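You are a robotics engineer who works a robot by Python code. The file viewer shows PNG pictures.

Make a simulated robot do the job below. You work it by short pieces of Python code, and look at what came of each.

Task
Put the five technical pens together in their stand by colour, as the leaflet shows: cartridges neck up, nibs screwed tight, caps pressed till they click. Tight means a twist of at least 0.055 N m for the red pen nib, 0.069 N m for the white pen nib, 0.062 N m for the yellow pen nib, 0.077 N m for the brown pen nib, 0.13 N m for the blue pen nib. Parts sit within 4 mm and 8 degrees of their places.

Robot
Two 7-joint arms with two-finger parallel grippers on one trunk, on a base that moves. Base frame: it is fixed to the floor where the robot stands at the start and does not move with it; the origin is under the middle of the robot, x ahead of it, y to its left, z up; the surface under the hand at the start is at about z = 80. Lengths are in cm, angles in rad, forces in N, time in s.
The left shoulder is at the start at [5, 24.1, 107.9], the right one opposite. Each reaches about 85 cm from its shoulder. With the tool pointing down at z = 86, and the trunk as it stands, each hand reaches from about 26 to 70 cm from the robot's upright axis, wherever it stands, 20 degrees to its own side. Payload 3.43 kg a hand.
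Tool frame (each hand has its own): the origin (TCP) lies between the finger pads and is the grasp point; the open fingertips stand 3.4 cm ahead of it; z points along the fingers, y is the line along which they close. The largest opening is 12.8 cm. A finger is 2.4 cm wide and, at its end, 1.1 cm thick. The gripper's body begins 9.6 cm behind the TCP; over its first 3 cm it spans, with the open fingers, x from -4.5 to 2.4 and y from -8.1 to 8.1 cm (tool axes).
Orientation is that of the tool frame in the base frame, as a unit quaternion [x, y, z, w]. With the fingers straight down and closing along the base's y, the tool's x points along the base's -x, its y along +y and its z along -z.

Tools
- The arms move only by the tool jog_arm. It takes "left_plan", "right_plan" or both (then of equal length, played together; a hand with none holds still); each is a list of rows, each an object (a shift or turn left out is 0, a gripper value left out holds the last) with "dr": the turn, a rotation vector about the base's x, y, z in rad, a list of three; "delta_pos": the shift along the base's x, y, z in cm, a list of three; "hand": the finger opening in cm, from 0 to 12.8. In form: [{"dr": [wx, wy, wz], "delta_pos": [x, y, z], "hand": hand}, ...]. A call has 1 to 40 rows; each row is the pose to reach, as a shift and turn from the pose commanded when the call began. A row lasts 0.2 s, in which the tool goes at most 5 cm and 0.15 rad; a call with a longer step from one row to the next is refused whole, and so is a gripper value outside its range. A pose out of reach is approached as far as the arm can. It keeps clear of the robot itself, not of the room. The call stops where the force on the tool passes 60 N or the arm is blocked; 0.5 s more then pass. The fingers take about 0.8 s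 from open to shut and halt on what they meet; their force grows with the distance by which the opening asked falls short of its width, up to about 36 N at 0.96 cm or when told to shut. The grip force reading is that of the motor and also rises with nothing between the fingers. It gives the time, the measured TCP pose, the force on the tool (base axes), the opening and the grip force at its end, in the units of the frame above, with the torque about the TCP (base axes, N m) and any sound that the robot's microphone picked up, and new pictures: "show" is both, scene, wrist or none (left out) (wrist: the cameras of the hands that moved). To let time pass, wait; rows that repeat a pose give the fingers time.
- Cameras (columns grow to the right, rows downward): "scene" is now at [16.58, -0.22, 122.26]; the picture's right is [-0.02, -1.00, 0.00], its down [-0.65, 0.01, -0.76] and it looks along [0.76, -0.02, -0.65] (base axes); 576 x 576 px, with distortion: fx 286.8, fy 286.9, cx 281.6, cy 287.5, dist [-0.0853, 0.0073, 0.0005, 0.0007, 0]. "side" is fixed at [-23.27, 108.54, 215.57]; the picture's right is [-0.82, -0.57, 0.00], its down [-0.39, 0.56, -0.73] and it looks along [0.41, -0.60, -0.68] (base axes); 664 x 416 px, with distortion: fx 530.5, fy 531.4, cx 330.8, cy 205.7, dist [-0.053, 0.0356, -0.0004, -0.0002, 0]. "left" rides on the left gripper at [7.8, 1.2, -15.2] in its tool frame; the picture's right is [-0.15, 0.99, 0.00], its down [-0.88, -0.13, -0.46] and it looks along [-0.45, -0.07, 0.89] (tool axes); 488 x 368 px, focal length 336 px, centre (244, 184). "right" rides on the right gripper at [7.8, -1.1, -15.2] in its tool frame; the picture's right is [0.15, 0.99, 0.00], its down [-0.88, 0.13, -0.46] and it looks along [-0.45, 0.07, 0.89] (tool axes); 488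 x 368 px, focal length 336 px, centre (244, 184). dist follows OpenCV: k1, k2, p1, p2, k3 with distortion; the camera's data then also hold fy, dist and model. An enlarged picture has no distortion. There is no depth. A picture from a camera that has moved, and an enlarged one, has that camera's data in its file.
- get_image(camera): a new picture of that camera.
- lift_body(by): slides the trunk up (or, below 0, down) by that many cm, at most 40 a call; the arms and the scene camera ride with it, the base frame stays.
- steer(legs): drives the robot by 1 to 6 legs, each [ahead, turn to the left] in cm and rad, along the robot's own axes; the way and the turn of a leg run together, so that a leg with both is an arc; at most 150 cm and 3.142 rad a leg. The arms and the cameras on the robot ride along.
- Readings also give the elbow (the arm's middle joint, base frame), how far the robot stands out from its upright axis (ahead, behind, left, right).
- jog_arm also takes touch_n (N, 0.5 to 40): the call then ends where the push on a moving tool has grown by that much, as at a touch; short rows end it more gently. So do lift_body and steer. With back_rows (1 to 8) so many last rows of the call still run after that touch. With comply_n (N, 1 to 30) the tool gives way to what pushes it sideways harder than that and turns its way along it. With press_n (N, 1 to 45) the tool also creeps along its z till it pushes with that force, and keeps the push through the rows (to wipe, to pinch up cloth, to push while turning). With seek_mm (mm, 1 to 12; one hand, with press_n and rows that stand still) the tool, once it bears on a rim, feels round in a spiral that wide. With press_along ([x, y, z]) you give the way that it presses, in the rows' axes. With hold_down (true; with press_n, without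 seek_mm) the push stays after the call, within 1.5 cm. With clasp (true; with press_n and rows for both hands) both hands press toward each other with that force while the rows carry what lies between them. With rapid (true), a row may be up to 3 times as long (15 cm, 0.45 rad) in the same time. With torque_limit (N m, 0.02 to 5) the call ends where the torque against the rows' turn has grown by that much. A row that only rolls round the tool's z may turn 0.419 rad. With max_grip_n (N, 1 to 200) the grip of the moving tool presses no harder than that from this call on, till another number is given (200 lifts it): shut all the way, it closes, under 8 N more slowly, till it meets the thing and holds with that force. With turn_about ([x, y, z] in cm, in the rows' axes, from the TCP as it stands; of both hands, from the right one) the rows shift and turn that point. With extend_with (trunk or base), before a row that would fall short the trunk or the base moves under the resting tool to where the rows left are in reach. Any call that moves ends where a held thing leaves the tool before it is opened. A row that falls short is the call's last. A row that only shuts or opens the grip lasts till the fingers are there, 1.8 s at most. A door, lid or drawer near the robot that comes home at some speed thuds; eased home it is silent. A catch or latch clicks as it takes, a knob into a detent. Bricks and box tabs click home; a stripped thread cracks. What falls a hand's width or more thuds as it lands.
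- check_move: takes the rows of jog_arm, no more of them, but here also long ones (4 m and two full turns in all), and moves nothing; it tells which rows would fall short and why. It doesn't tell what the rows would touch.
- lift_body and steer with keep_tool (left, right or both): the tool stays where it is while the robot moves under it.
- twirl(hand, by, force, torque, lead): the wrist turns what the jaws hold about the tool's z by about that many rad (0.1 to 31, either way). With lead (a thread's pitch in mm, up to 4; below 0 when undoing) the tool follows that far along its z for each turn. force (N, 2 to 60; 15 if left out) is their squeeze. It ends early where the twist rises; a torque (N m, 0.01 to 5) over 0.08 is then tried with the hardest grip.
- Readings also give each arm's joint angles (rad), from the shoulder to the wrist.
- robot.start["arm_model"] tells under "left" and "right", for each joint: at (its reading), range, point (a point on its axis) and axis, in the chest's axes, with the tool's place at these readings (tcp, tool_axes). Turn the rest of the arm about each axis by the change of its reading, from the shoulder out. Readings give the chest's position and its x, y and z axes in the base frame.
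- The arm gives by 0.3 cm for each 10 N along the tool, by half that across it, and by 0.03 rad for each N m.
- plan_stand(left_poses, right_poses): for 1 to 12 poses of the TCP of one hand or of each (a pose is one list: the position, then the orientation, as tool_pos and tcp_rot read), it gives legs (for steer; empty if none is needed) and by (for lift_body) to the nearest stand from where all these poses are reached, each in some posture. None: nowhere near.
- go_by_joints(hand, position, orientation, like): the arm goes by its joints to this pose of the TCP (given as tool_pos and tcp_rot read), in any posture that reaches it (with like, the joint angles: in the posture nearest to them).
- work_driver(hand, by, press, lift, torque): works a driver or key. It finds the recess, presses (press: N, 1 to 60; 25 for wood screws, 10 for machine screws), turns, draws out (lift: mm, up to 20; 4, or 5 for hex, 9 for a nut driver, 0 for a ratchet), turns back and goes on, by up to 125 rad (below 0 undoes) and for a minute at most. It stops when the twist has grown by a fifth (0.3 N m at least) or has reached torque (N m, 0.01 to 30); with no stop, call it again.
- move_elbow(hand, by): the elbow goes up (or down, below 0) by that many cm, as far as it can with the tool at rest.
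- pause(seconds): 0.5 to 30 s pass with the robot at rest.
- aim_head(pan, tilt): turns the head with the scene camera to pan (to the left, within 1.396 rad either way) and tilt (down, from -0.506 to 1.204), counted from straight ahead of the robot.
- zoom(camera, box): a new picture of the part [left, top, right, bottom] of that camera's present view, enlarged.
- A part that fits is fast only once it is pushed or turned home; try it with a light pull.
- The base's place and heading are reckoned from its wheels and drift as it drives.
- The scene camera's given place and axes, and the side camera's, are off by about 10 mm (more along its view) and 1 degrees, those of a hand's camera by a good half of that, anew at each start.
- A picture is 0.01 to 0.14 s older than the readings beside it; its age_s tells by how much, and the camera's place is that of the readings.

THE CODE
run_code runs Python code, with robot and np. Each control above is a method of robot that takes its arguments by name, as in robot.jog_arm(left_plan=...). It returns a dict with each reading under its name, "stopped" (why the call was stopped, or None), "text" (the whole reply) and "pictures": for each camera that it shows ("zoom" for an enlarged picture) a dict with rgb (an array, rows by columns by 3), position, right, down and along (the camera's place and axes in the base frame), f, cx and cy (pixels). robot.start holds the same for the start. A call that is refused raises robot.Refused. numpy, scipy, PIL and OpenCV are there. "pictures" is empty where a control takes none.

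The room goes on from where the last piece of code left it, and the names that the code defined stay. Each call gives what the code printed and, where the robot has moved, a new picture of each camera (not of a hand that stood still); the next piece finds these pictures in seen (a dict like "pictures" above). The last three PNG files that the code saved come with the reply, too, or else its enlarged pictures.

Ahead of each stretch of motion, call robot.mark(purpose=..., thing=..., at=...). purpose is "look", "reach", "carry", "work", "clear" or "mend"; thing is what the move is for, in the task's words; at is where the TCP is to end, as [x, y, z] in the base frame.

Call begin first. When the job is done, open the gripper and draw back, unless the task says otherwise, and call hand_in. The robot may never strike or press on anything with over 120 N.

Request:
begin()

```text
The code runs in /workdir/runs/start0.
time: 0.0
left_tool_pos: [35.21, 12.35, 113.25]
left_tcp_rot: [0.001, 1.0, 0.0, 0.0]
left_wrist_force: [0.3, -0.5, 0.4]
left_moment: [0.02, -0.02, 0.01]
left_gripper_width: 12.8
left_gripper_force: 0.1
left_joint angles: [2.136, 0.531, -1.311, 1.691, 2.176, -2.005, 1.365]
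left_elbow: [28.32, 38.17, 123.2]
right_tool_pos: [39.94, -18.69, 105.74]
right_tcp_rot: [0.0, 1.0, 0.0, -0.001]
right_wrist_force: [0.3, -0.8, 0.4]
right_moment: [0.0, -0.01, 0.01]
right_gripper_width: 12.8
right_gripper_force: 0.0
right_joint angles: [1.876, 0.71, -1.253, 1.787, -1.201, 2.011, -1.944]
right_elbow: [28.44, -43.03, 115.72]
trunk travel left (down, up): [-25.0, 15.1]
robot x, y, heading: [0.2, -0.06, -0.002]
stands out: [44.4, 28.0, 44.8, 49.7]
chest position: [-0.09, -0.05, 107.88]
chest axes: [[1.0, 0.0, 0.0], [0.0, 1.0, 0.0], [0.0, 0.0, 1.0]]
head pan, tilt: [-0.023, 0.714]
at 0 s; pictures: scene, right, left, side
```

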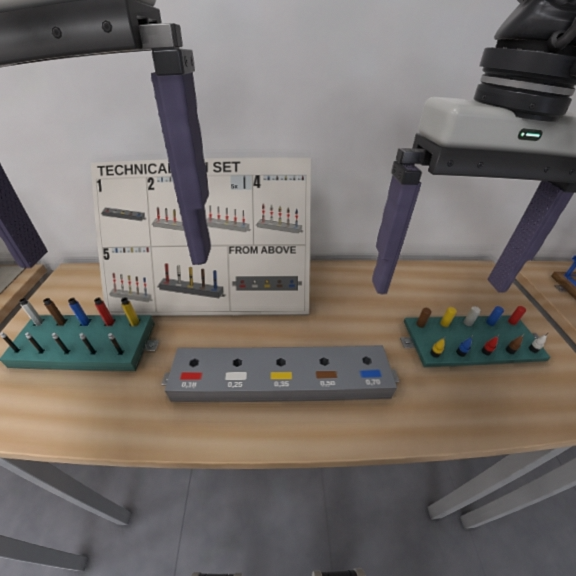

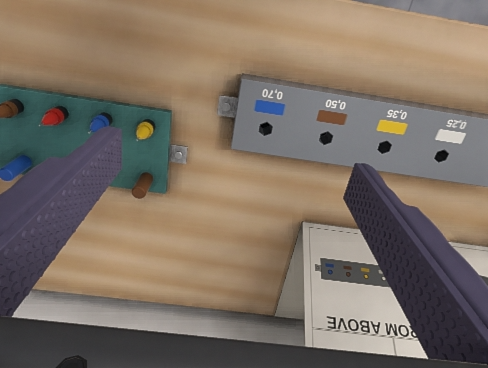

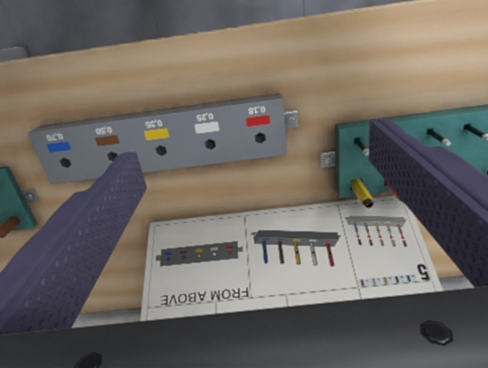

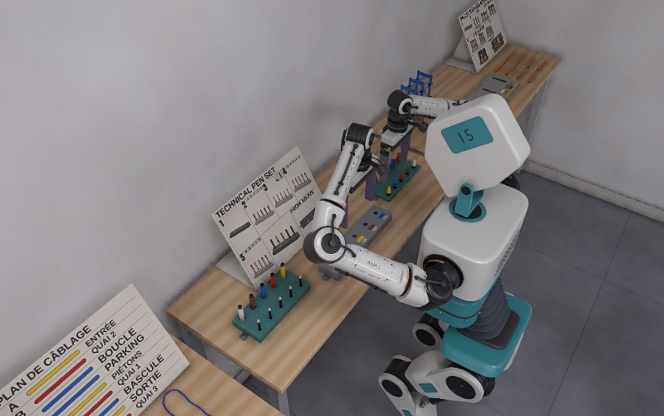

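```python
from PIL import Image
import cv2
def save(p,name):
    Image.fromarray(p['rgb'] if isinstance(p,dict) else p).save(name)
def zoom(cam,box,name=None):
    r=robot.zoom(camera=cam,box=box)
    p=r['pictures']['zoom']
    if name: save(p,name)
    return p
print(robot.start.keys())
print({k:v for k,v in robot.start['pictures']['scene'].items() if k!='rgb'})
z1=zoom('scene',[90,150,210,270],'a.png')
z2=zoom('scene',[200,150,320,270],'b.png')
z3=zoom('scene',[90,220,320,330],'c.png')
print(z1['rgb'].shape,{k:v for k,v in z1.items() if k!='rgb'})
print(robot.start['arm_model'])
```

```text
dict_keys(['stopped', 'text', 'time', 'left_tool_pos', 'left_tcp_rot', 'left_wrist_force', 'left_moment', 'left_gripper_width', 'left_gripper_force', 'left_joint angles', 'left_elbow', 'right_tool_pos', 'right_tcp_rot', 'right_wrist_force', 'right_moment', 'right_gripper_width', 'right_gripper_force', 'right_joint angles', 'right_elbow', 'trunk travel left (down, up)', 'robot x, y, heading', 'stands out', 'chest position', 'chest axes', 'head pan, tilt', 'pictures', 'arm_model'])
{'position': array([ 16.58,  -0.22, 122.26]), 'right': array([-0.0226, -0.9997,  0.    ]), 'down': array([-0.6544,  0.0148, -0.756 ]), 'along': array([ 0.7558, -0.0171, -0.6546]), 'f': 286.8, 'cx': 281.6, 'cy': 287.5, 'fy': 286.9, 'dist': array([-0.0853,  0.0073,  0.0005,  0.0007,  0.    ]), 'model': 'radial', 'age_s': 0.126}
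(576, 576, 3) {'position': array([ 16.58,  -0.22, 122.26]), 'right': array([-0.0226, -0.9997,  0.    ]), 'down': array([-0.6544,  0.0148, -0.756 ]), 'along': array([ 0.7558, -0.0171, -0.6546]), 'f': 1246.0, 'cx': 888.9, 'cy': 645.1, 'age_s': 0.126}
{'left': {'at': [2.13646, 0.53058, -1.31004, 1.6914, 2.1766, -2.00486, 1.36555], 'range': [[-1.15192, 2.96706], [-0.40143, 2.56563], [-2.56563, 2.56563], [0.03491, 2.51327], [-2.86234, 2.86234], [-2.00713, 2.00713], [-3.00197, 3.00197]], 'point': [[5.0, 17.67, 0.0], [5.0, 24.11, 0.0], [11.77, 28.82, 4.3], [28.12, 38.14, 15.29], [31.41, 30.42, 20.36], [35.18, 12.3, 28.94], [35.18, 12.3, 23.44]], 'axis': [[0.0, -1.0, 0.0], [-0.536, 0.0, 0.8442], [-0.7281, -0.5061, -0.4623], [0.628, -0.2224, -0.7458], [-0.185, 0.8882, -0.4206], [-0.979, -0.2039, 0.0], [0.0, 0.0001, 1.0]], 'slides': [False, False, False, False, False, False, False], 'tcp': [35.18, 12.29, 5.34], 'tool_axes': [[-1.0, -0.0001, 0.0], [-0.0001, 1.0, -0.0001], [0.0, -0.0001, -1.0]]}, 'right': {'at': [1.8771, 0.7107, -1.25245, 1.78634, -1.20114, 2.00992, -1.94447], 'range': [[-1.15192, 2.96706], [-0.40143, 2.56563], [-2.56563, 2.56563], [0.03491, 2.51327], [-2.86234, 2.86234], [-2.00713, 2.00713], [-3.00197, 3.00197]], 'point': [[5.0, -17.68, 0.0], [5.0, -24.12, 0.0], [11.72, -30.18, 2.12], [28.39, -42.9, 8.05], [33.19, -35.78, 12.79], [39.93, -18.59, 21.46], [39.93, -18.59, 15.96]], 'axis': [[0.0, -1.0, 0.0], [0.3015, 0.0, -0.9535], [0.7226, -0.6524, 0.2285], [-0.481, -0.2372, 0.844], [0.3303, 0.8427, 0.4251], [-0.931, 0.365, 0.0], [0.0, -0.0001, -1.0]], 'slides': [False, False, False, False, False, False, False], 'tcp': [39.93, -18.59, -2.14], 'tool_axes': [[-1.0, -0.0001, 0.0], [-0.0001, 1.0, -0.0001], [0.0, -0.0001, -1.0]]}}
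at 0 s; pictures: a.png, b.png, c.png
```

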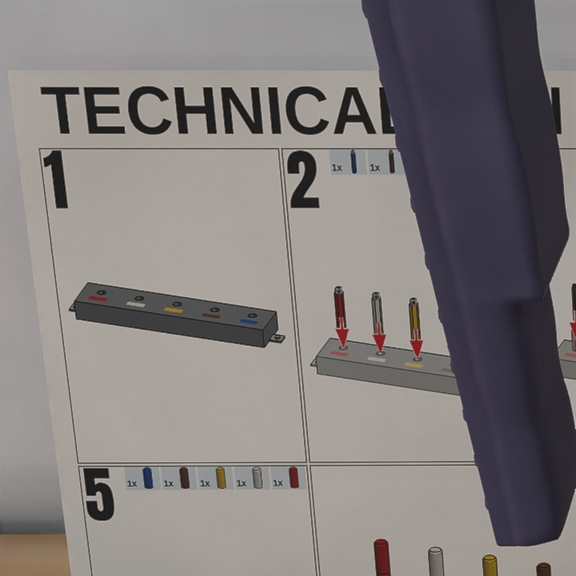

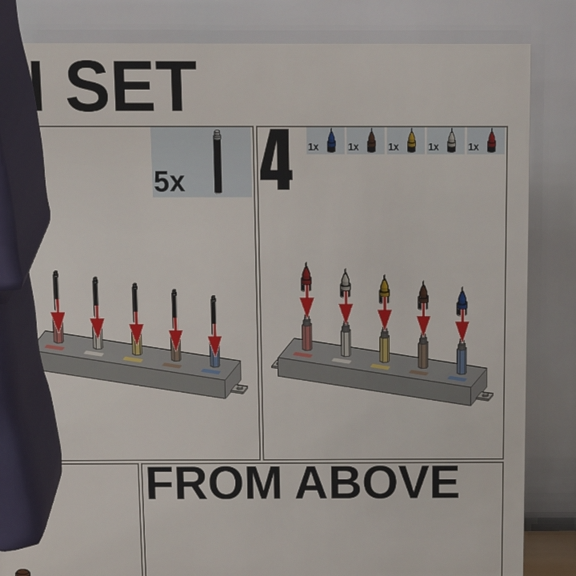

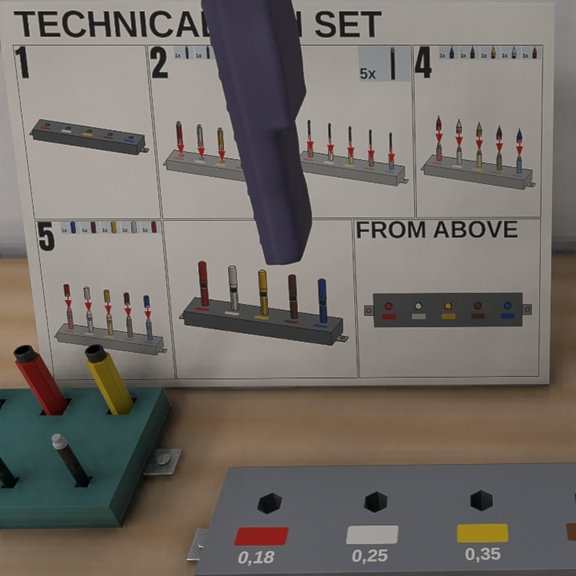

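```python
zL=zoom('scene',[0,260,160,400],'a.png')
zR=zoom('scene',[400,260,560,400],'b.png')
zS=zoom('scene',[160,260,400,440],'c.png')
```

```text
at 0 s; pictures: a.png, b.png, c.png
```

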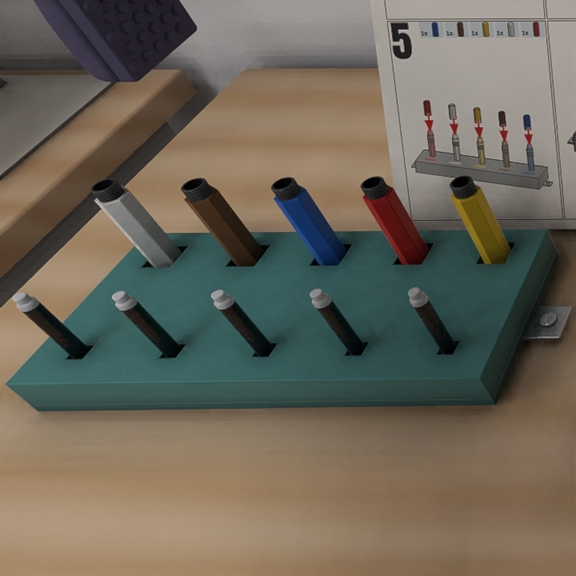

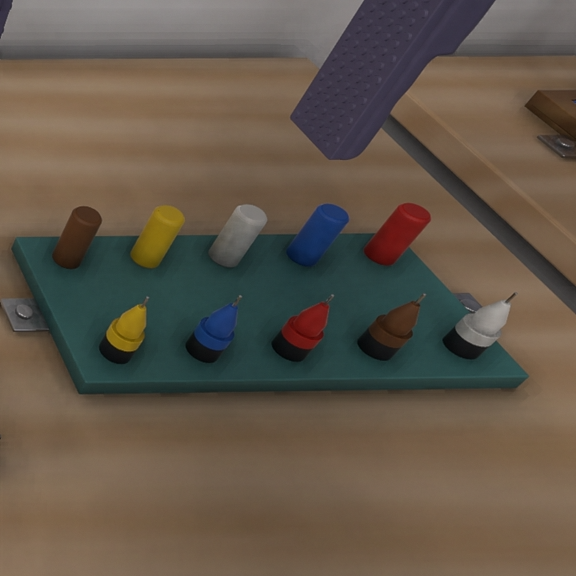

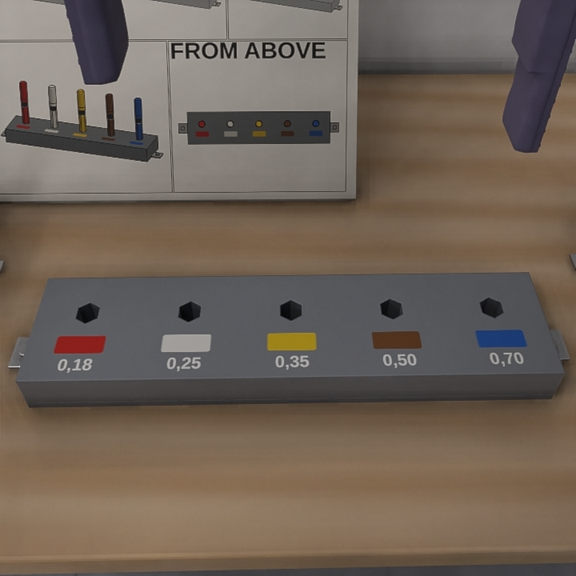

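```python
zb1=zoom('scene',[10,285,85,345],'a.png')
zb2=zoom('scene',[80,280,155,345],'b.png')
zh=zoom('right',[225,70,405,190],'c.png')
```

```text
at 0 s; pictures: a.png, b.png, c.png
```

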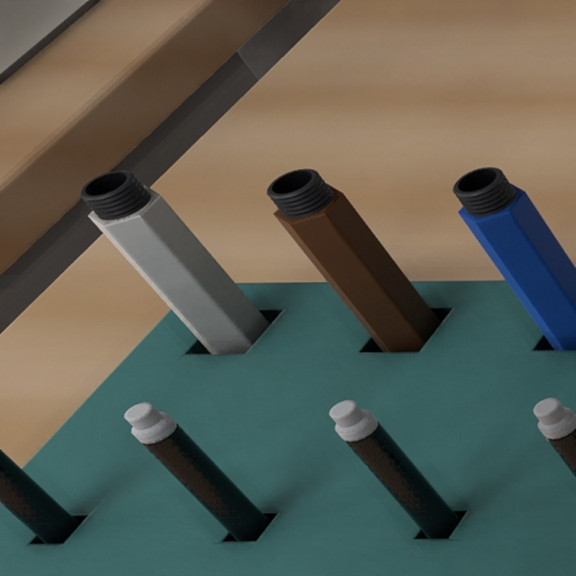

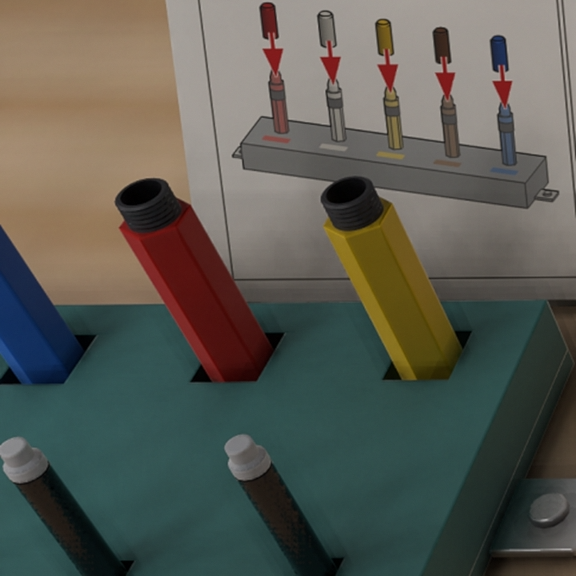

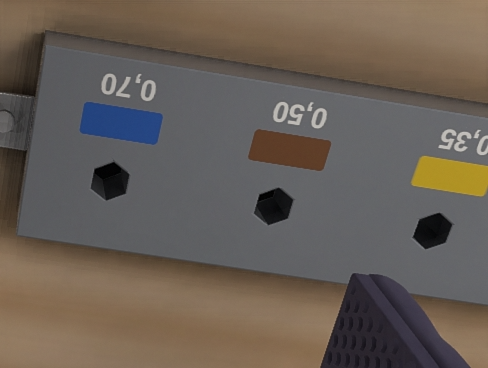

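```python
z=zoom('scene',[205,165,305,245],'a.png')
z=zoom('scene',[100,240,240,315],'b.png')
z=zoom('right',[0,70,200,220],'c.png')
```

```text
at 0 s; pictures: a.png, b.png, c.png
```

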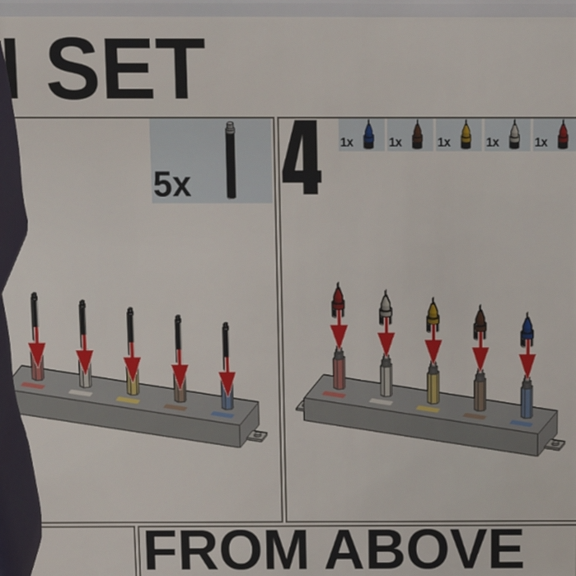

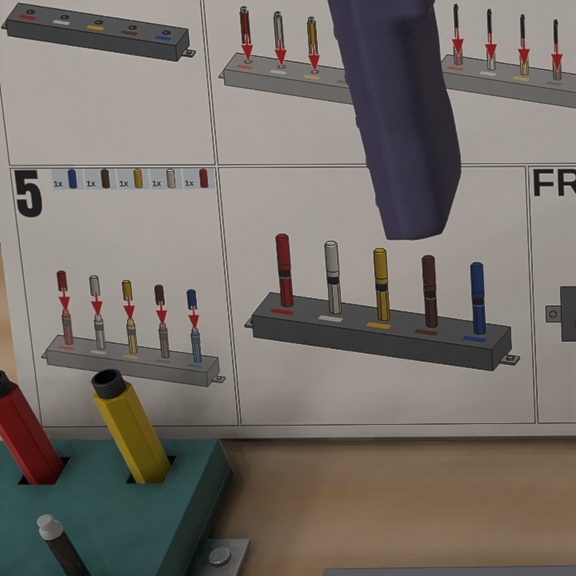

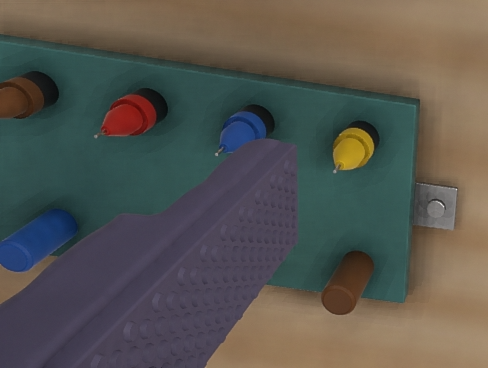

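```python
from scipy.spatial.transform import Rotation as Rot
from scipy.optimize import least_squares
def camR(p): 
    M=np.stack([p['right'],p['down'],p['along']],1)
    U,S,Vt=np.linalg.svd(M); return U@Vt
def ray(p,u,v):
    fy=p.get('fy',p['f'])
    if 'dist' in p and p['dist'] is not None:
        K=np.array([[p['f'],0,p['cx']],[0,fy,p['cy']],[0,0,1.]])
        x,y=cv2.undistortPoints(np.array([[[u,v]]],float),K,np.array(p['dist'],float))[0,0]
    else:
        x,y=(u-p['cx'])/p['f'],(v-p['cy'])/fy
    d=camR(p)@np.array([x,y,1.]); return np.array(p['position'],float),d/np.linalg.norm(d)
def onz(p,u,v,z):
    o,d=ray(p,u,v); return o+d*(z-o[2])/d[2]
def tri(rays):
    A=np.zeros((3,3));b=np.zeros(3)
    for o,d in rays:
        M=np.eye(3)-np.outer(d,d);A+=M;b+=M@o
    X=np.linalg.solve(A,b)
    return X,[float(np.linalg.norm(np.cross(X-o,d))) for o,d in rays]
def proj(p,X):
    c=camR(p).T@(np.array(X,float)-p['position']); x,y=c[0]/c[2],c[1]/c[2]
    if 'dist' in p:
        k1,k2,p1,p2,k3=p['dist'];r2=x*x+y*y;s=1+k1*r2+k2*r2*r2+k3*r2**3
        x,y=x*s+2*p1*x*y+p2*(r2+2*x*x),y*s+p1*(r2+2*y*y)+2*p2*x*y
    return np.array([p['f']*x+p['cx'],p.get('fy',p['f'])*y+p['cy']])
np.set_printoptions(precision=3,suppress=True,linewidth=150)
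P0=robot.start['pictures']
for c in ['left','right']: print({k:v for k,v in P0[c].items() if k!='rgb'})
sc=[(194,362),(237,362),(281,362),(324,361),(367,360.5)]
lf=[(260,138),(209.5,144),(161,150.5),(112,156.5),(65.5,162.5)]
rt=[None,(441.5,156),(385,147),(326,138),(265.5,129)]
for a,b,c in zip(sc,lf,rt):
    rs=[ray(P0['scene'],*a),ray(P0['left'],*b)]+([ray(P0['right'],*c)] if c else [])
    print(tri(rs), tri(rs[1:]) if c else None)
zl1=zoom('left',[20,80,220,220],'a.png')
zl2=zoom('left',[170,70,370,220],'b.png')
zl3=zoom('left',[310,90,488,230],'c.png')
```

```text
{'position': array([ 27.63,  13.46, 128.59]), 'right': array([ 0.147,  0.989, -0.   ]), 'down': array([ 0.88 , -0.131,  0.457]), 'along': array([ 0.452, -0.067, -0.89 ]), 'f': 336.2, 'cx': 244.0, 'cy': 184.0, 'age_s': 0.104}
{'position': array([ 32.25, -19.87, 121.  ]), 'right': array([-0.147,  0.989,  0.   ]), 'down': array([0.881, 0.13 , 0.456]), 'along': array([ 0.451,  0.067, -0.89 ]), 'f': 336.2, 'cx': 244.0, 'cy': 184.0, 'age_s': 0.111}
(array([43.78 , 13.384, 83.014]), [0.05825027056494204, 0.0582502705649264]) None
(array([43.867,  6.219, 82.94 ]), [0.23267083301812477, 0.25185569351650366, 0.30903860055187454]) (array([43.876,  6.073, 83.124]), [0.2453109008468472, 0.24531090084684837])
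(array([43.799, -0.939, 82.879]), [0.25284131554662814, 0.24627639991980213, 0.28558459264543384]) (array([43.798, -1.073, 83.106]), [0.2186502091705283, 0.2186502091705236])
(array([43.718, -8.154, 82.916]), [0.42368782405254357, 0.3837990414571023, 0.3145043136877713]) (array([43.672, -8.371, 83.171]), [0.2571485873764706, 0.2571485873764597])
(array([ 43.757, -15.401,  82.641]), [0.4720300130915894, 0.4281643439076376, 0.330806271415889]) (array([ 43.679, -15.597,  82.952]), [0.2789578726639953, 0.2789578726639946])
at 0 s; pictures: a.png, b.png, c.png
```

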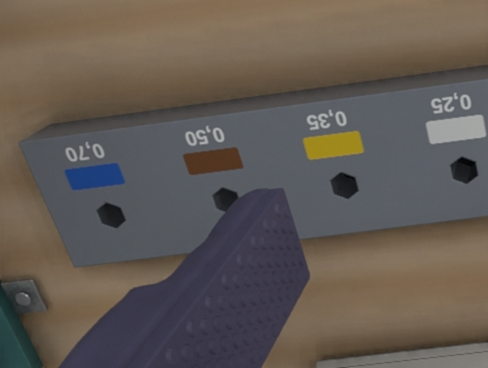

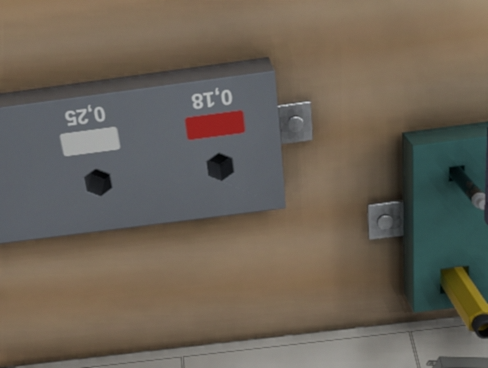

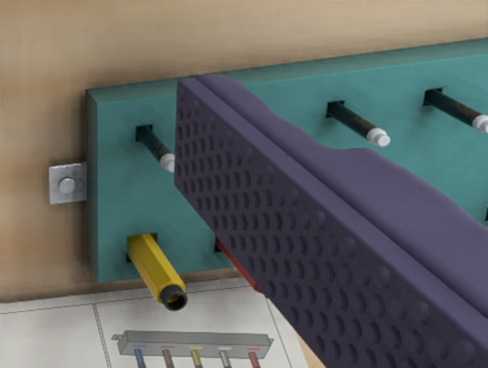

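```python
S0=robot.start
def Rq(q): return Rot.from_quat(q).as_matrix()
def tool(st,h): return np.array(st[h+'_tool_pos'],float),Rq(st[h+'_tcp_rot'])
for h in ['left','right']:
    t,R=tool(S0,h)
    print(h,R.T@(P0[h]['position']-t)); print(R.T@camR(P0[h]))
    for y in (-6.4,6.4):
        for x in (-1.2,1.2):
            print(h,x,y,proj(P0[h],t+R@[x,y,3.4]),proj(P0['scene'],t+R@[x,y,3.4]))
fr1=zoom('right',[70,110,170,210],'a.png')
fr2=zoom('right',[320,140,420,240],'b.png')
fr3=zoom('scene',[350,140,450,300],'c.png')
```

```text
left [  7.582   1.095 -15.34 ]
[[-0.145 -0.88  -0.452]
 [ 0.989 -0.129 -0.067]
 [ 0.    -0.457  0.89 ]]
left -1.2 -6.4 [146.404 186.234] [199.915 244.319]
left 1.2 -6.4 [135.275 150.941] [193.566 261.687]
left -1.2 6.4 [352.18  158.892] [ 52.416 248.336]
left 1.2 6.4 [352.178 120.49 ] [ 35.441 265.323]
right [  7.721  -1.18  -15.245]
[[ 0.147 -0.88  -0.452]
 [ 0.989  0.13   0.067]
 [ 0.    -0.457  0.889]]
right -1.2 -6.4 [136.662 161.428] [489.441 275.831]
right 1.2 -6.4 [136.755 123.145] [501.19  289.325]
right -1.2 6.4 [342.536 188.92 ] [384.325 276.941]
right 1.2 6.4 [353.78  153.765] [390.922 291.129]
at 0 s; pictures: a.png, b.png, c.png
```

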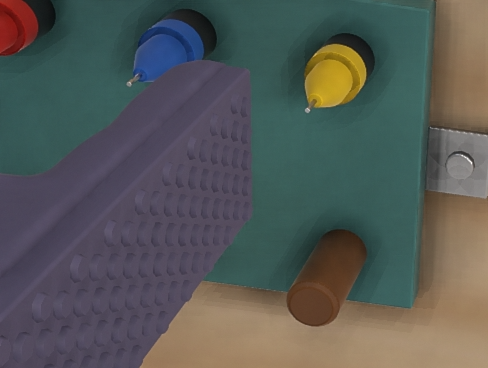

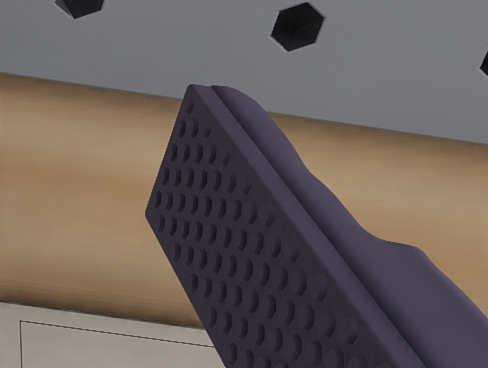

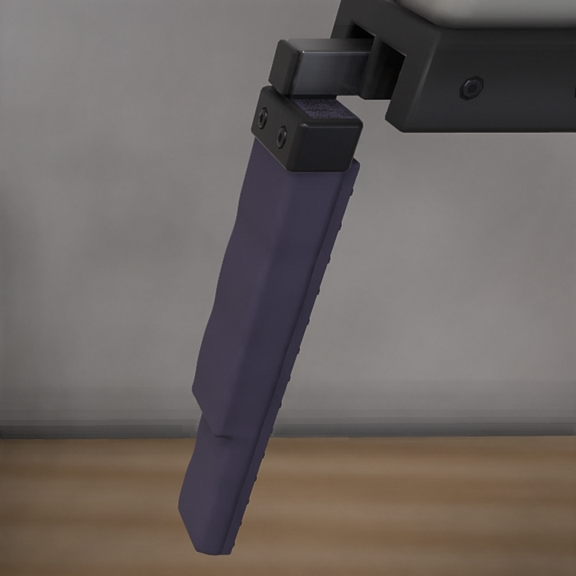

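```python
print(S0['left_tool_pos'],S0['left_tcp_rot'],type(S0['left_tool_pos']))
print({k:v for k,v in fr1.items() if k!='rgb'})
SZ={'scene':(576,576),'left':(488,368),'right':(488,368),'side':(664,416)}
def zoom_at(cam,P,X,mag=5.5):
    u,v=proj(P,X);W,H=SZ[cam];w,h=W/mag/2,H/mag/2
    u=min(max(u,w),W-w);v=min(max(v,h),H-h)
    return zoom(cam,[float(u-w),float(v-h),float(u+w),float(v+h)])
def mosaic(ims,cols,name,scale=1):
    H=max(i.shape[0] for i in ims);W=max(i.shape[1] for i in ims);rows=-(-len(ims)//cols)
    M=np.zeros((H*rows,W*cols,3),np.uint8)
    for k,i in enumerate(ims): M[k//cols*H:k//cols*H+i.shape[0],k%cols*W:k%cols*W+i.shape[1]]=i
    if scale!=1: M=cv2.resize(M,None,fx=scale,fy=scale,interpolation=cv2.INTER_CUBIC if scale>1 else cv2.INTER_AREA)
    save(M,name)
holes0=[np.array([43.8,13.4-7.2*i,83]) for i in range(5)]
ZH={}
for cam in ['scene','left','right']:
    for i in range(5):
        if cam=='right' and i==0: continue
        ZH[cam,i]=zoom_at(cam,P0[cam],holes0[i]+[-1.5,0,0],6)
    mosaic([ZH[k]['rgb'] for k in ZH if k[0]==cam],3,cam+'.png')
```

```text
[35.21, 12.35, 113.25] [0.001, 1.0, 0.0, 0.0] <class 'list'>
{'position': array([ 32.25, -19.87, 121.  ]), 'right': array([-0.147,  0.989,  0.   ]), 'down': array([0.881, 0.13 , 0.456]), 'along': array([ 0.451,  0.067, -0.89 ]), 'f': 1237.0, 'cx': 700.3, 'cy': 272.3, 'age_s': 0.111}
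at 0 s; pictures: scene.png, left.png, right.png
```

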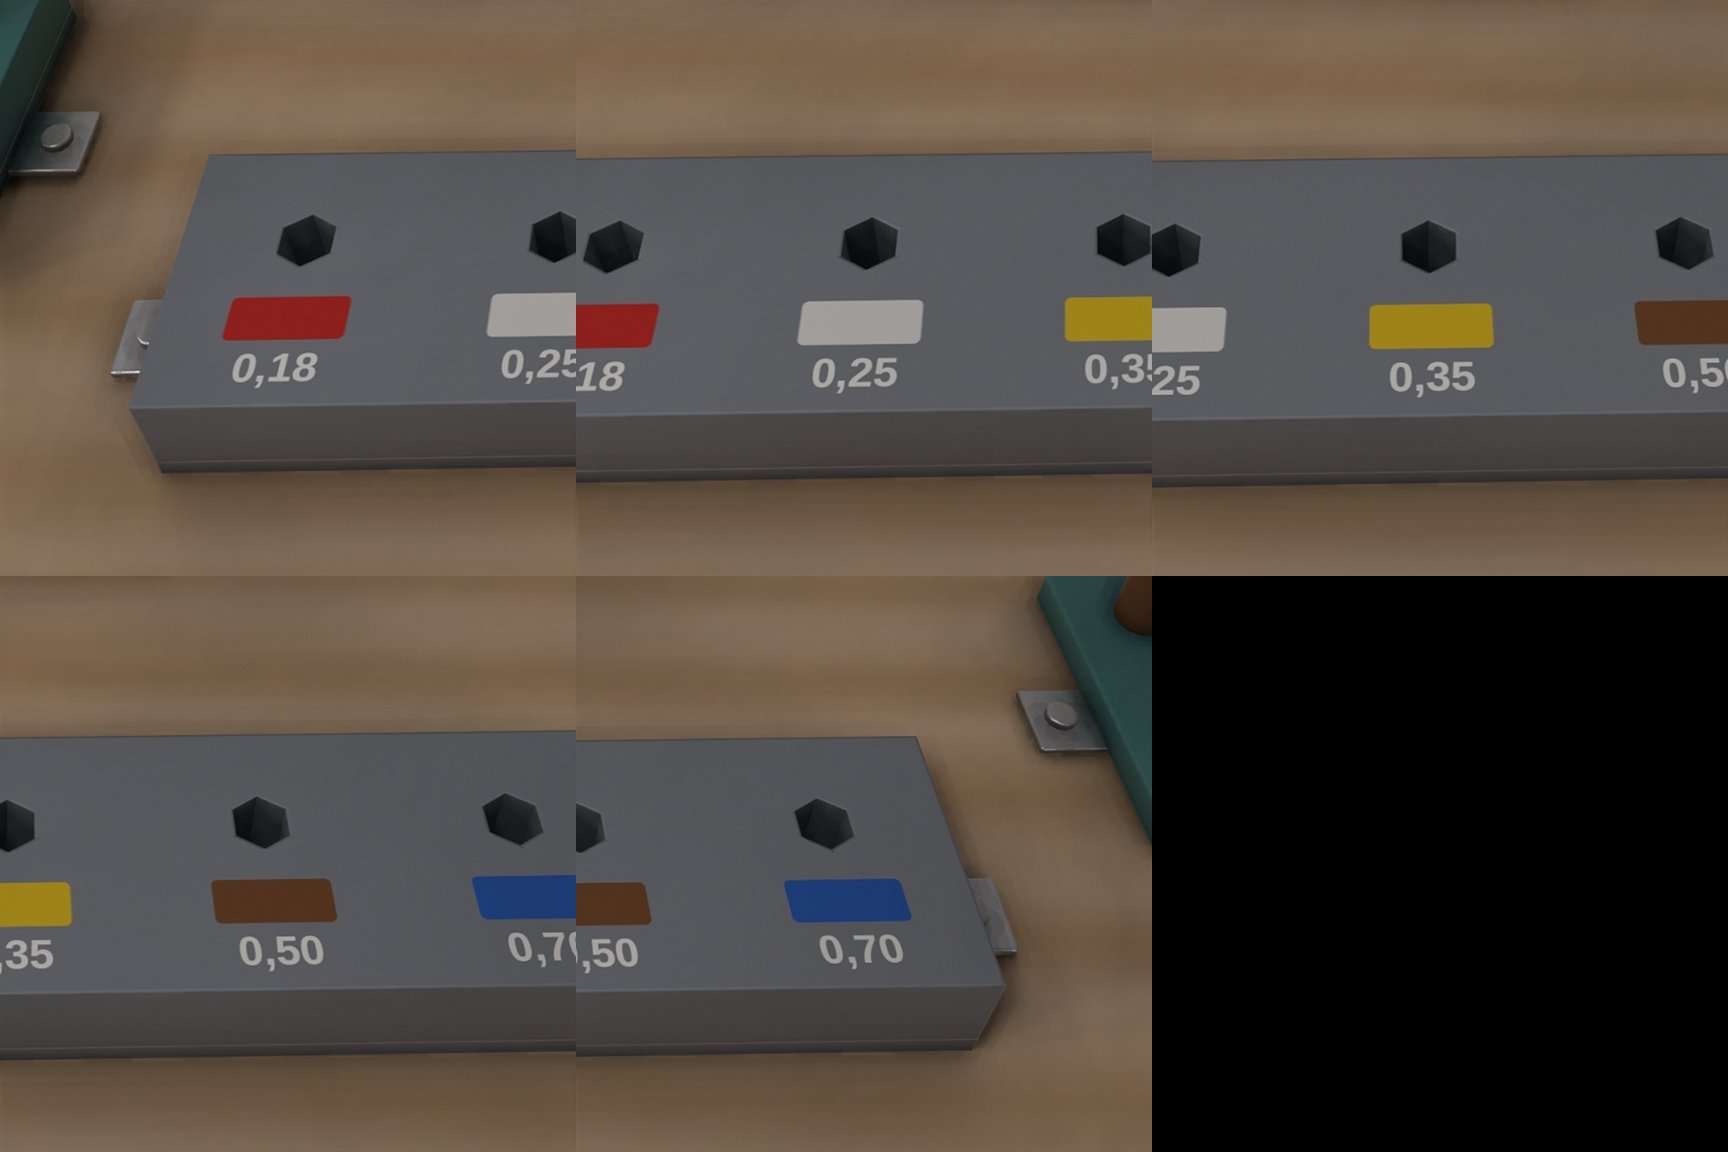

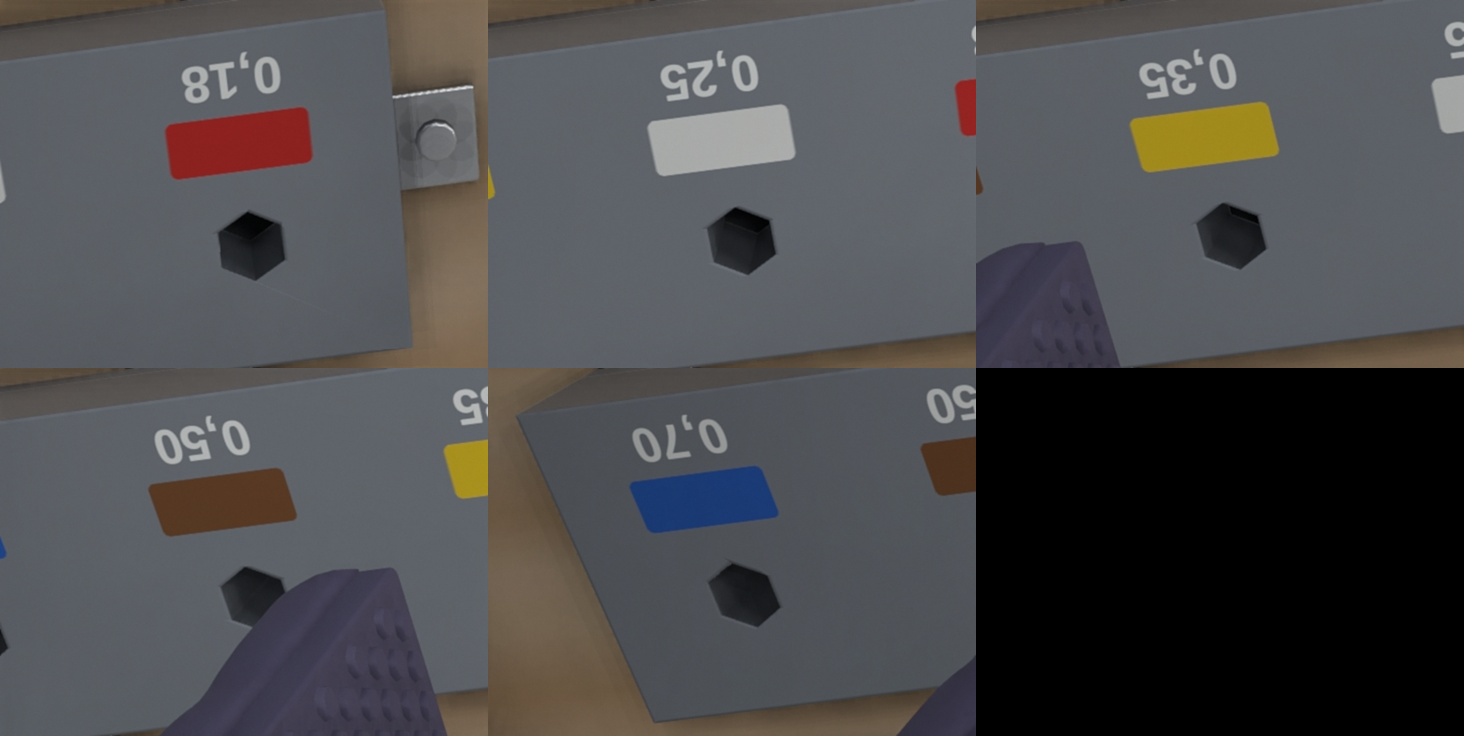

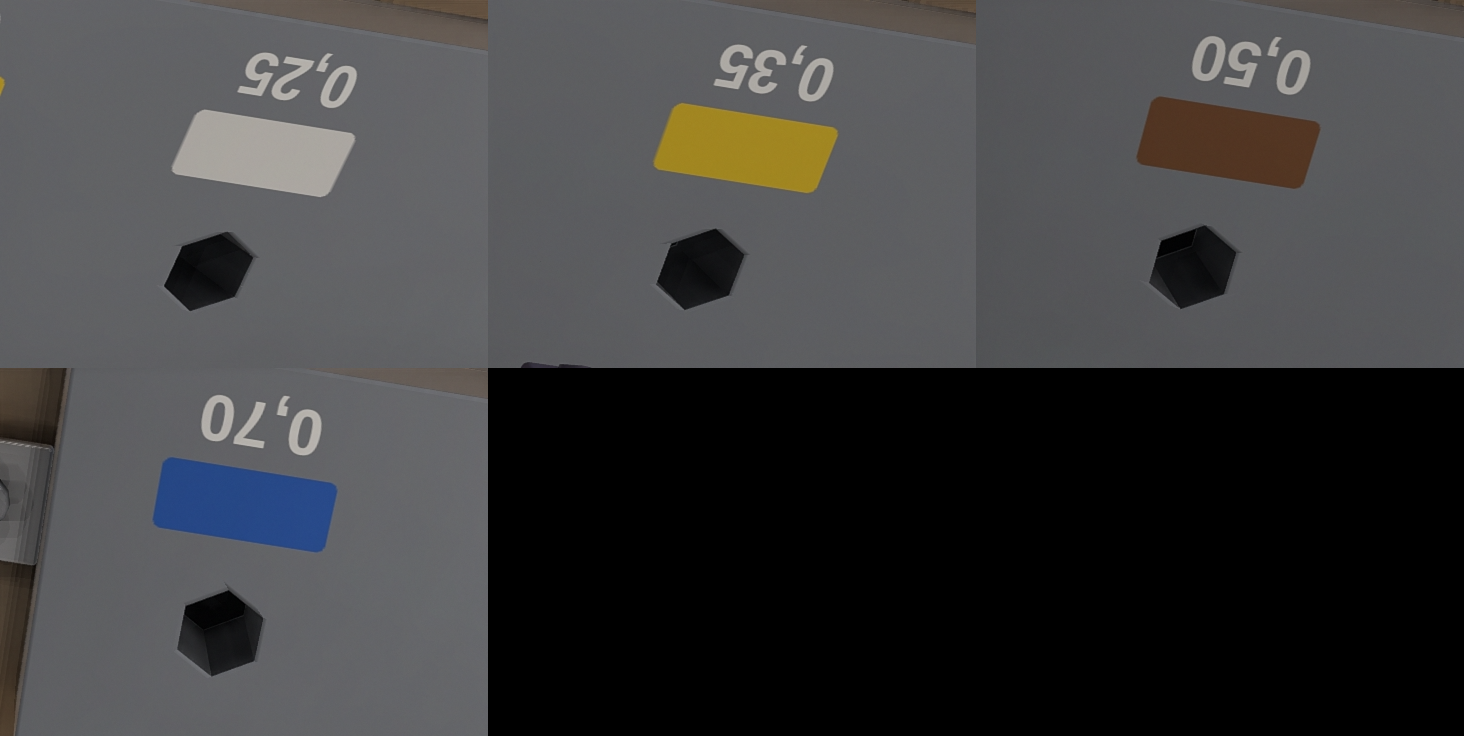

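```python
from scipy import ndimage as ndi
def projN(p,X):
    c=(np.asarray(X,float)-p['position'])@camR(p)
    return np.stack([p['f']*c[...,0]/c[...,2]+p['cx'],p.get('fy',p['f'])*c[...,1]/c[...,2]+p['cy']],-1)
def rect(p,C,half=2.5,res=0.02):
    g=np.arange(-half,half+1e-9,res)
    X=np.stack([C[0]-g[:,None]+0*g[None],C[1]-g[None]+0*g[:,None],C[2]+0*g[None]+0*g[:,None]],-1)
    uv=projN(p,X).astype(np.float32)
    return cv2.remap(p['rgb'],uv[...,0],uv[...,1],cv2.INTER_LINEAR,borderMode=cv2.BORDER_REPLICATE),X
def blob(p,C,kind,half=2.4):
    im,X=rect(p,C,half); f=ndi.gaussian_filter(im.astype(float),(1,1,0)); n=im.shape[0]
    bg=np.median(f.reshape(-1,3),0)
    if kind=='dark': m=f.sum(2)<0.72*bg.sum()
    else:
        d=np.linalg.norm(f-bg,axis=2); m=d>0.5*np.median(d[n//2-10:n//2+10,n//2-20:n//2+20])
    m=ndi.binary_opening(ndi.binary_fill_holes(m),iterations=2)
    lab,k=ndi.label(m)
    best=None
    for j in range(1,k+1):
        mm=lab==j
        if mm.sum()<800: continue
        c=X[mm].mean(0); dd=np.linalg.norm(c-C)
        if best is None or dd<best[0]: best=(dd,c,mm.sum()*0.02**2,mm)
    return best[1],best[2],best[3],im
OBS=[]   # dict(cam,view,name,xy (normalised cam coords),sig)
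VIEWS={} # view -> dict(cam, pos, R)
def addobs(view,cam,p,name,uv,sig=1.0):
    if (view,cam) not in VIEWS: VIEWS[view,cam]=dict(pos=np.array(p['position'],float),R=camR(p))
    o,d=ray(p,*uv); c=camR(p).T@d
    OBS[:]=[q for q in OBS if not(q['view']==view and q['cam']==cam and q['name']==name)]
    OBS.append(dict(view=view,cam=cam,name=name,xy=c[:2]/c[2],sig=sig/p['f']))
for (cam,i),p in ZH.items():
    c,a,m,im=blob(p,holes0[i],'dark'); 
    c2,a2,m2,im2=blob(p,c+[-2.6,0,0],'col')
    print(cam,i,c,round(a,3),'AF',round(np.sqrt(a/0.866),3),c2,round(a2,3))
    if not(cam=='left' and i==3): addobs(0,cam,p,f'H{i}',projN(p,c),0.7)
    addobs(0,cam,p,f'L{i}',projN(p,c2),0.7)
FZ={}
FZ['r-']=zoom('right',[80,116,161.3,177.3]);FZ['r+']=zoom('right',[312,150,393.3,211.3])
FZ['l-']=zoom('left',[100,140,181.3,201.3]);FZ['l+']=zoom('left',[335,108,416.3,169.3])
mosaic([FZ[k]['rgb'] for k in FZ],2,'a.png')
FS={}
FS['r+']=zoom('scene',[335,235,431,331]);FS['r-']=zoom('scene',[455,235,551,331]);FS['l-']=zoom('scene',[150,200,246,296]);FS['l+']=zoom('scene',[0,200,96,296])
mosaic([FS[k]['rgb'] for k in FS],2,'b.png')
```

```text
scene 0 [43.588 13.396 83.   ] 1.948 AF 1.5 [41.138 13.386 83.   ] 4.188
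scene 1 [43.537  6.337 83.   ] 1.951 AF 1.501 [41.09   6.323 83.   ] 4.217
scene 2 [43.482 -0.715 83.   ] 1.934 AF 1.494 [41.035 -0.727 83.   ] 4.196
scene 3 [43.448 -7.728 83.   ] 1.907 AF 1.484 [41.004 -7.746 83.   ] 4.149
scene 4 [ 43.39 -14.75  83.  ] 1.905 AF 1.483 [ 40.949 -14.771  83.   ] 4.144
left 0 [43.819 13.381 83.   ] 2.025 AF 1.529 [41.305 13.399 83.   ] 4.378
left 1 [43.715  6.153 83.   ] 2.029 AF 1.531 [41.202  6.163 83.   ] 4.444
left 2 [43.615 -1.072 83.   ] 2.022 AF 1.528 [41.102 -1.069 83.   ] 4.435
left 3 [43.381 -8.353 83.   ] 1.402 AF 1.272 [41.001 -8.303 83.   ] 4.38
left 4 [ 43.413 -15.536  83.   ] 2.007 AF 1.522 [ 40.898 -15.541  83.   ] 4.386
right 1 [44.173  6.222 83.   ] 2.08 AF 1.55 [41.644  6.251 83.   ] 4.451
right 2 [44.093 -1.023 83.   ] 2.086 AF 1.552 [41.561 -0.999 83.   ] 4.482
right 3 [44.018 -8.289 83.   ] 2.091 AF 1.554 [41.483 -8.27  83.   ] 4.472
right 4 [ 43.938 -15.572  83.   ] 2.092 AF 1.554 [ 41.401 -15.566  83.   ] 4.496
at 0 s; pictures: a.png, b.png
```

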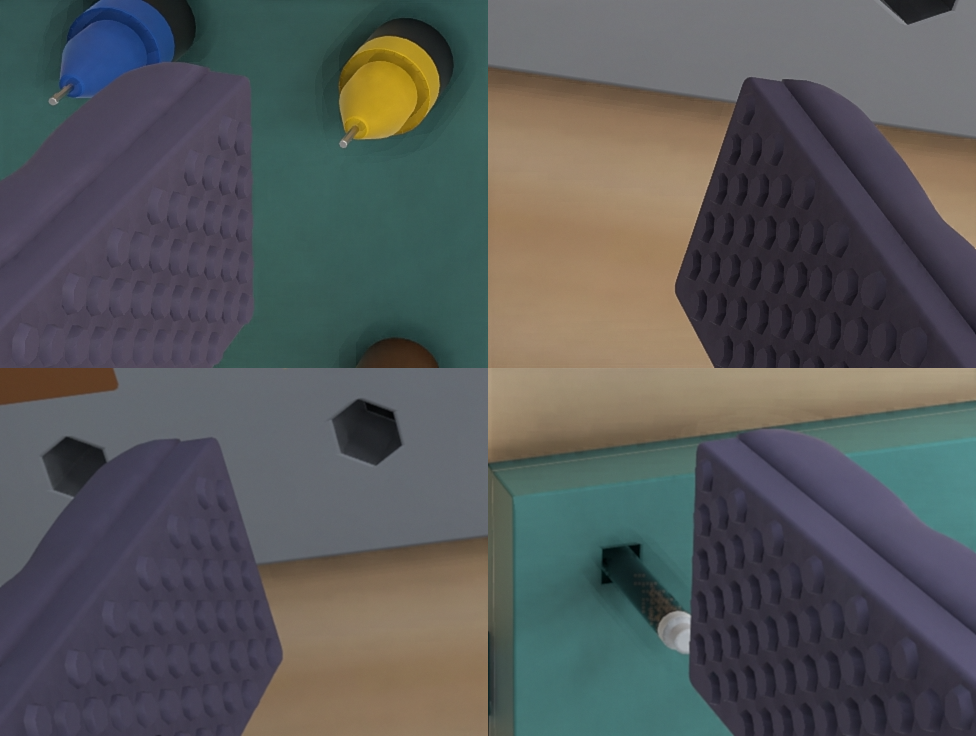

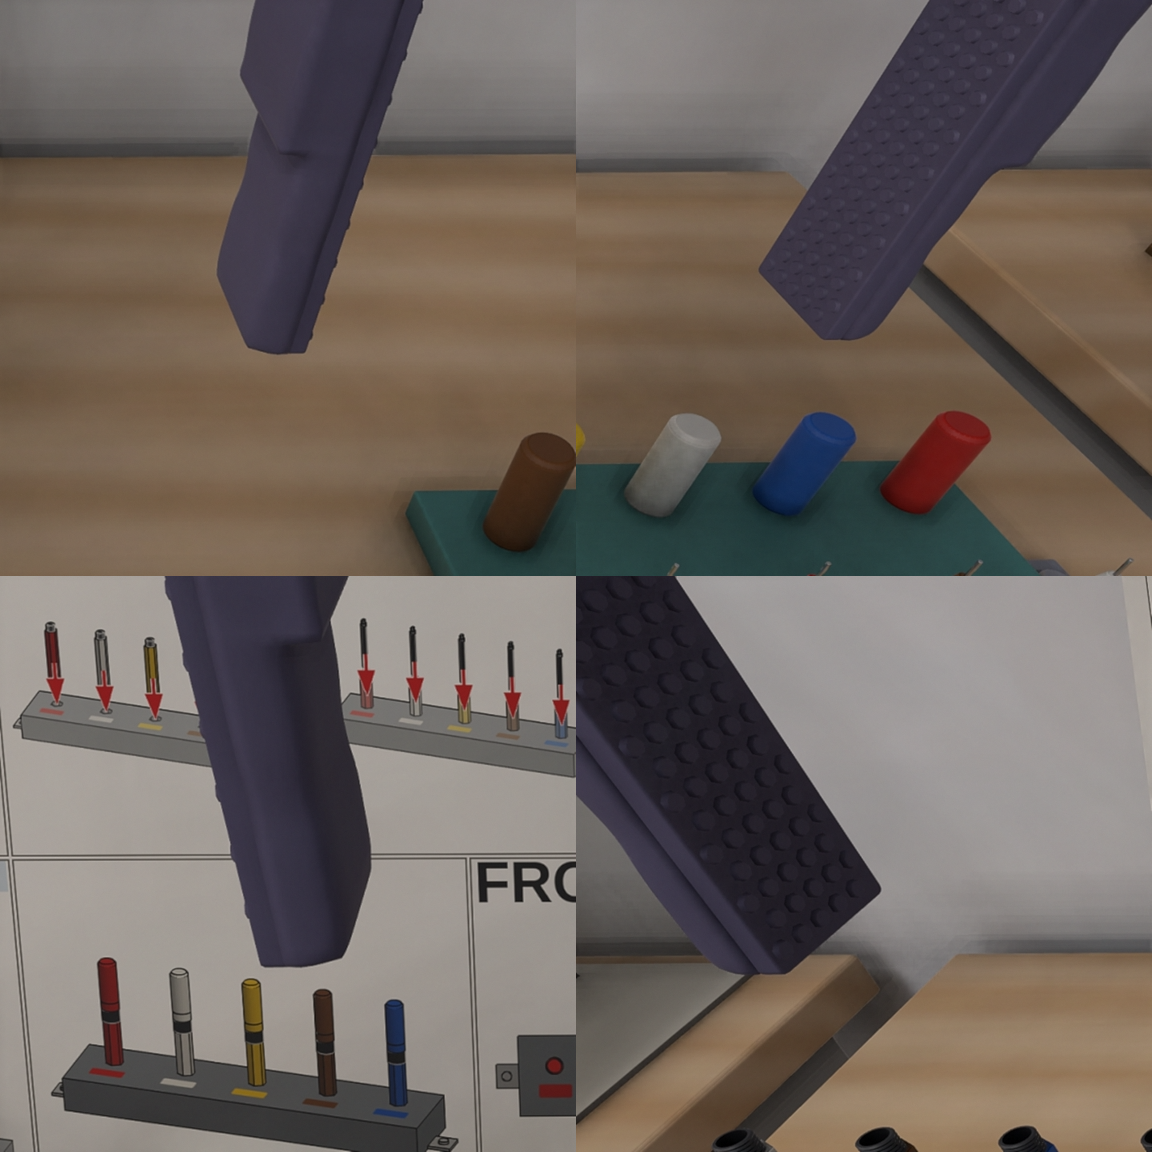

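```python
for k,uv in {('r-',1):(249,76),('r-',-1):(254,316),('r+',1):(260,77),('r+',-1):(186,291),('l-',1):(217,69),('l-',-1):(284,289),('l+',1):(210,77),('l+',-1):(201,314)}.items():
    addobs(0,'left' if k[0][0]=='l' else 'right',FZ[k[0]],f'F{k[0]}{"+" if k[1]>0 else "-"}',uv,2.5)
for k,uv in {('r+',1):(306,353),('r-',-1):(182,270),('r-',1):(250,340),('l-',1):(261,391),('l+',1):(209,399),('l+',-1):(306,313)}.items():
    addobs(0,'scene',FS[k[0]],f'F{k[0]}{"+" if k[1]>0 else "-"}',uv,2.5)
TA=zoom('scene',[0,285,90,375]);TB=zoom('scene',[75,285,165,375]);TC=zoom('scene',[395,285,485,375]);TD=zoom('scene',[470,285,560,375])
mosaic([TA['rgb'],TB['rgb'],TC['rgb'],TD['rgb']],2,'a.png')
LA=zoom('left',[310,115,410,215]);LB=zoom('left',[390,100,488,174]);RA=zoom('right',[0,80,110,163]);RB=zoom('right',[90,100,210,200])
mosaic([LA['rgb'],LB['rgb'],RA['rgb'],RB['rgb']],2,'b.png')
DA=zoom('side',[215,255,345,345]);DB=zoom('side',[340,140,450,240])
mosaic([DA['rgb'],DB['rgb']],2,'c.png')
```

```text
at 0 s; pictures: a.png, b.png, c.png
```

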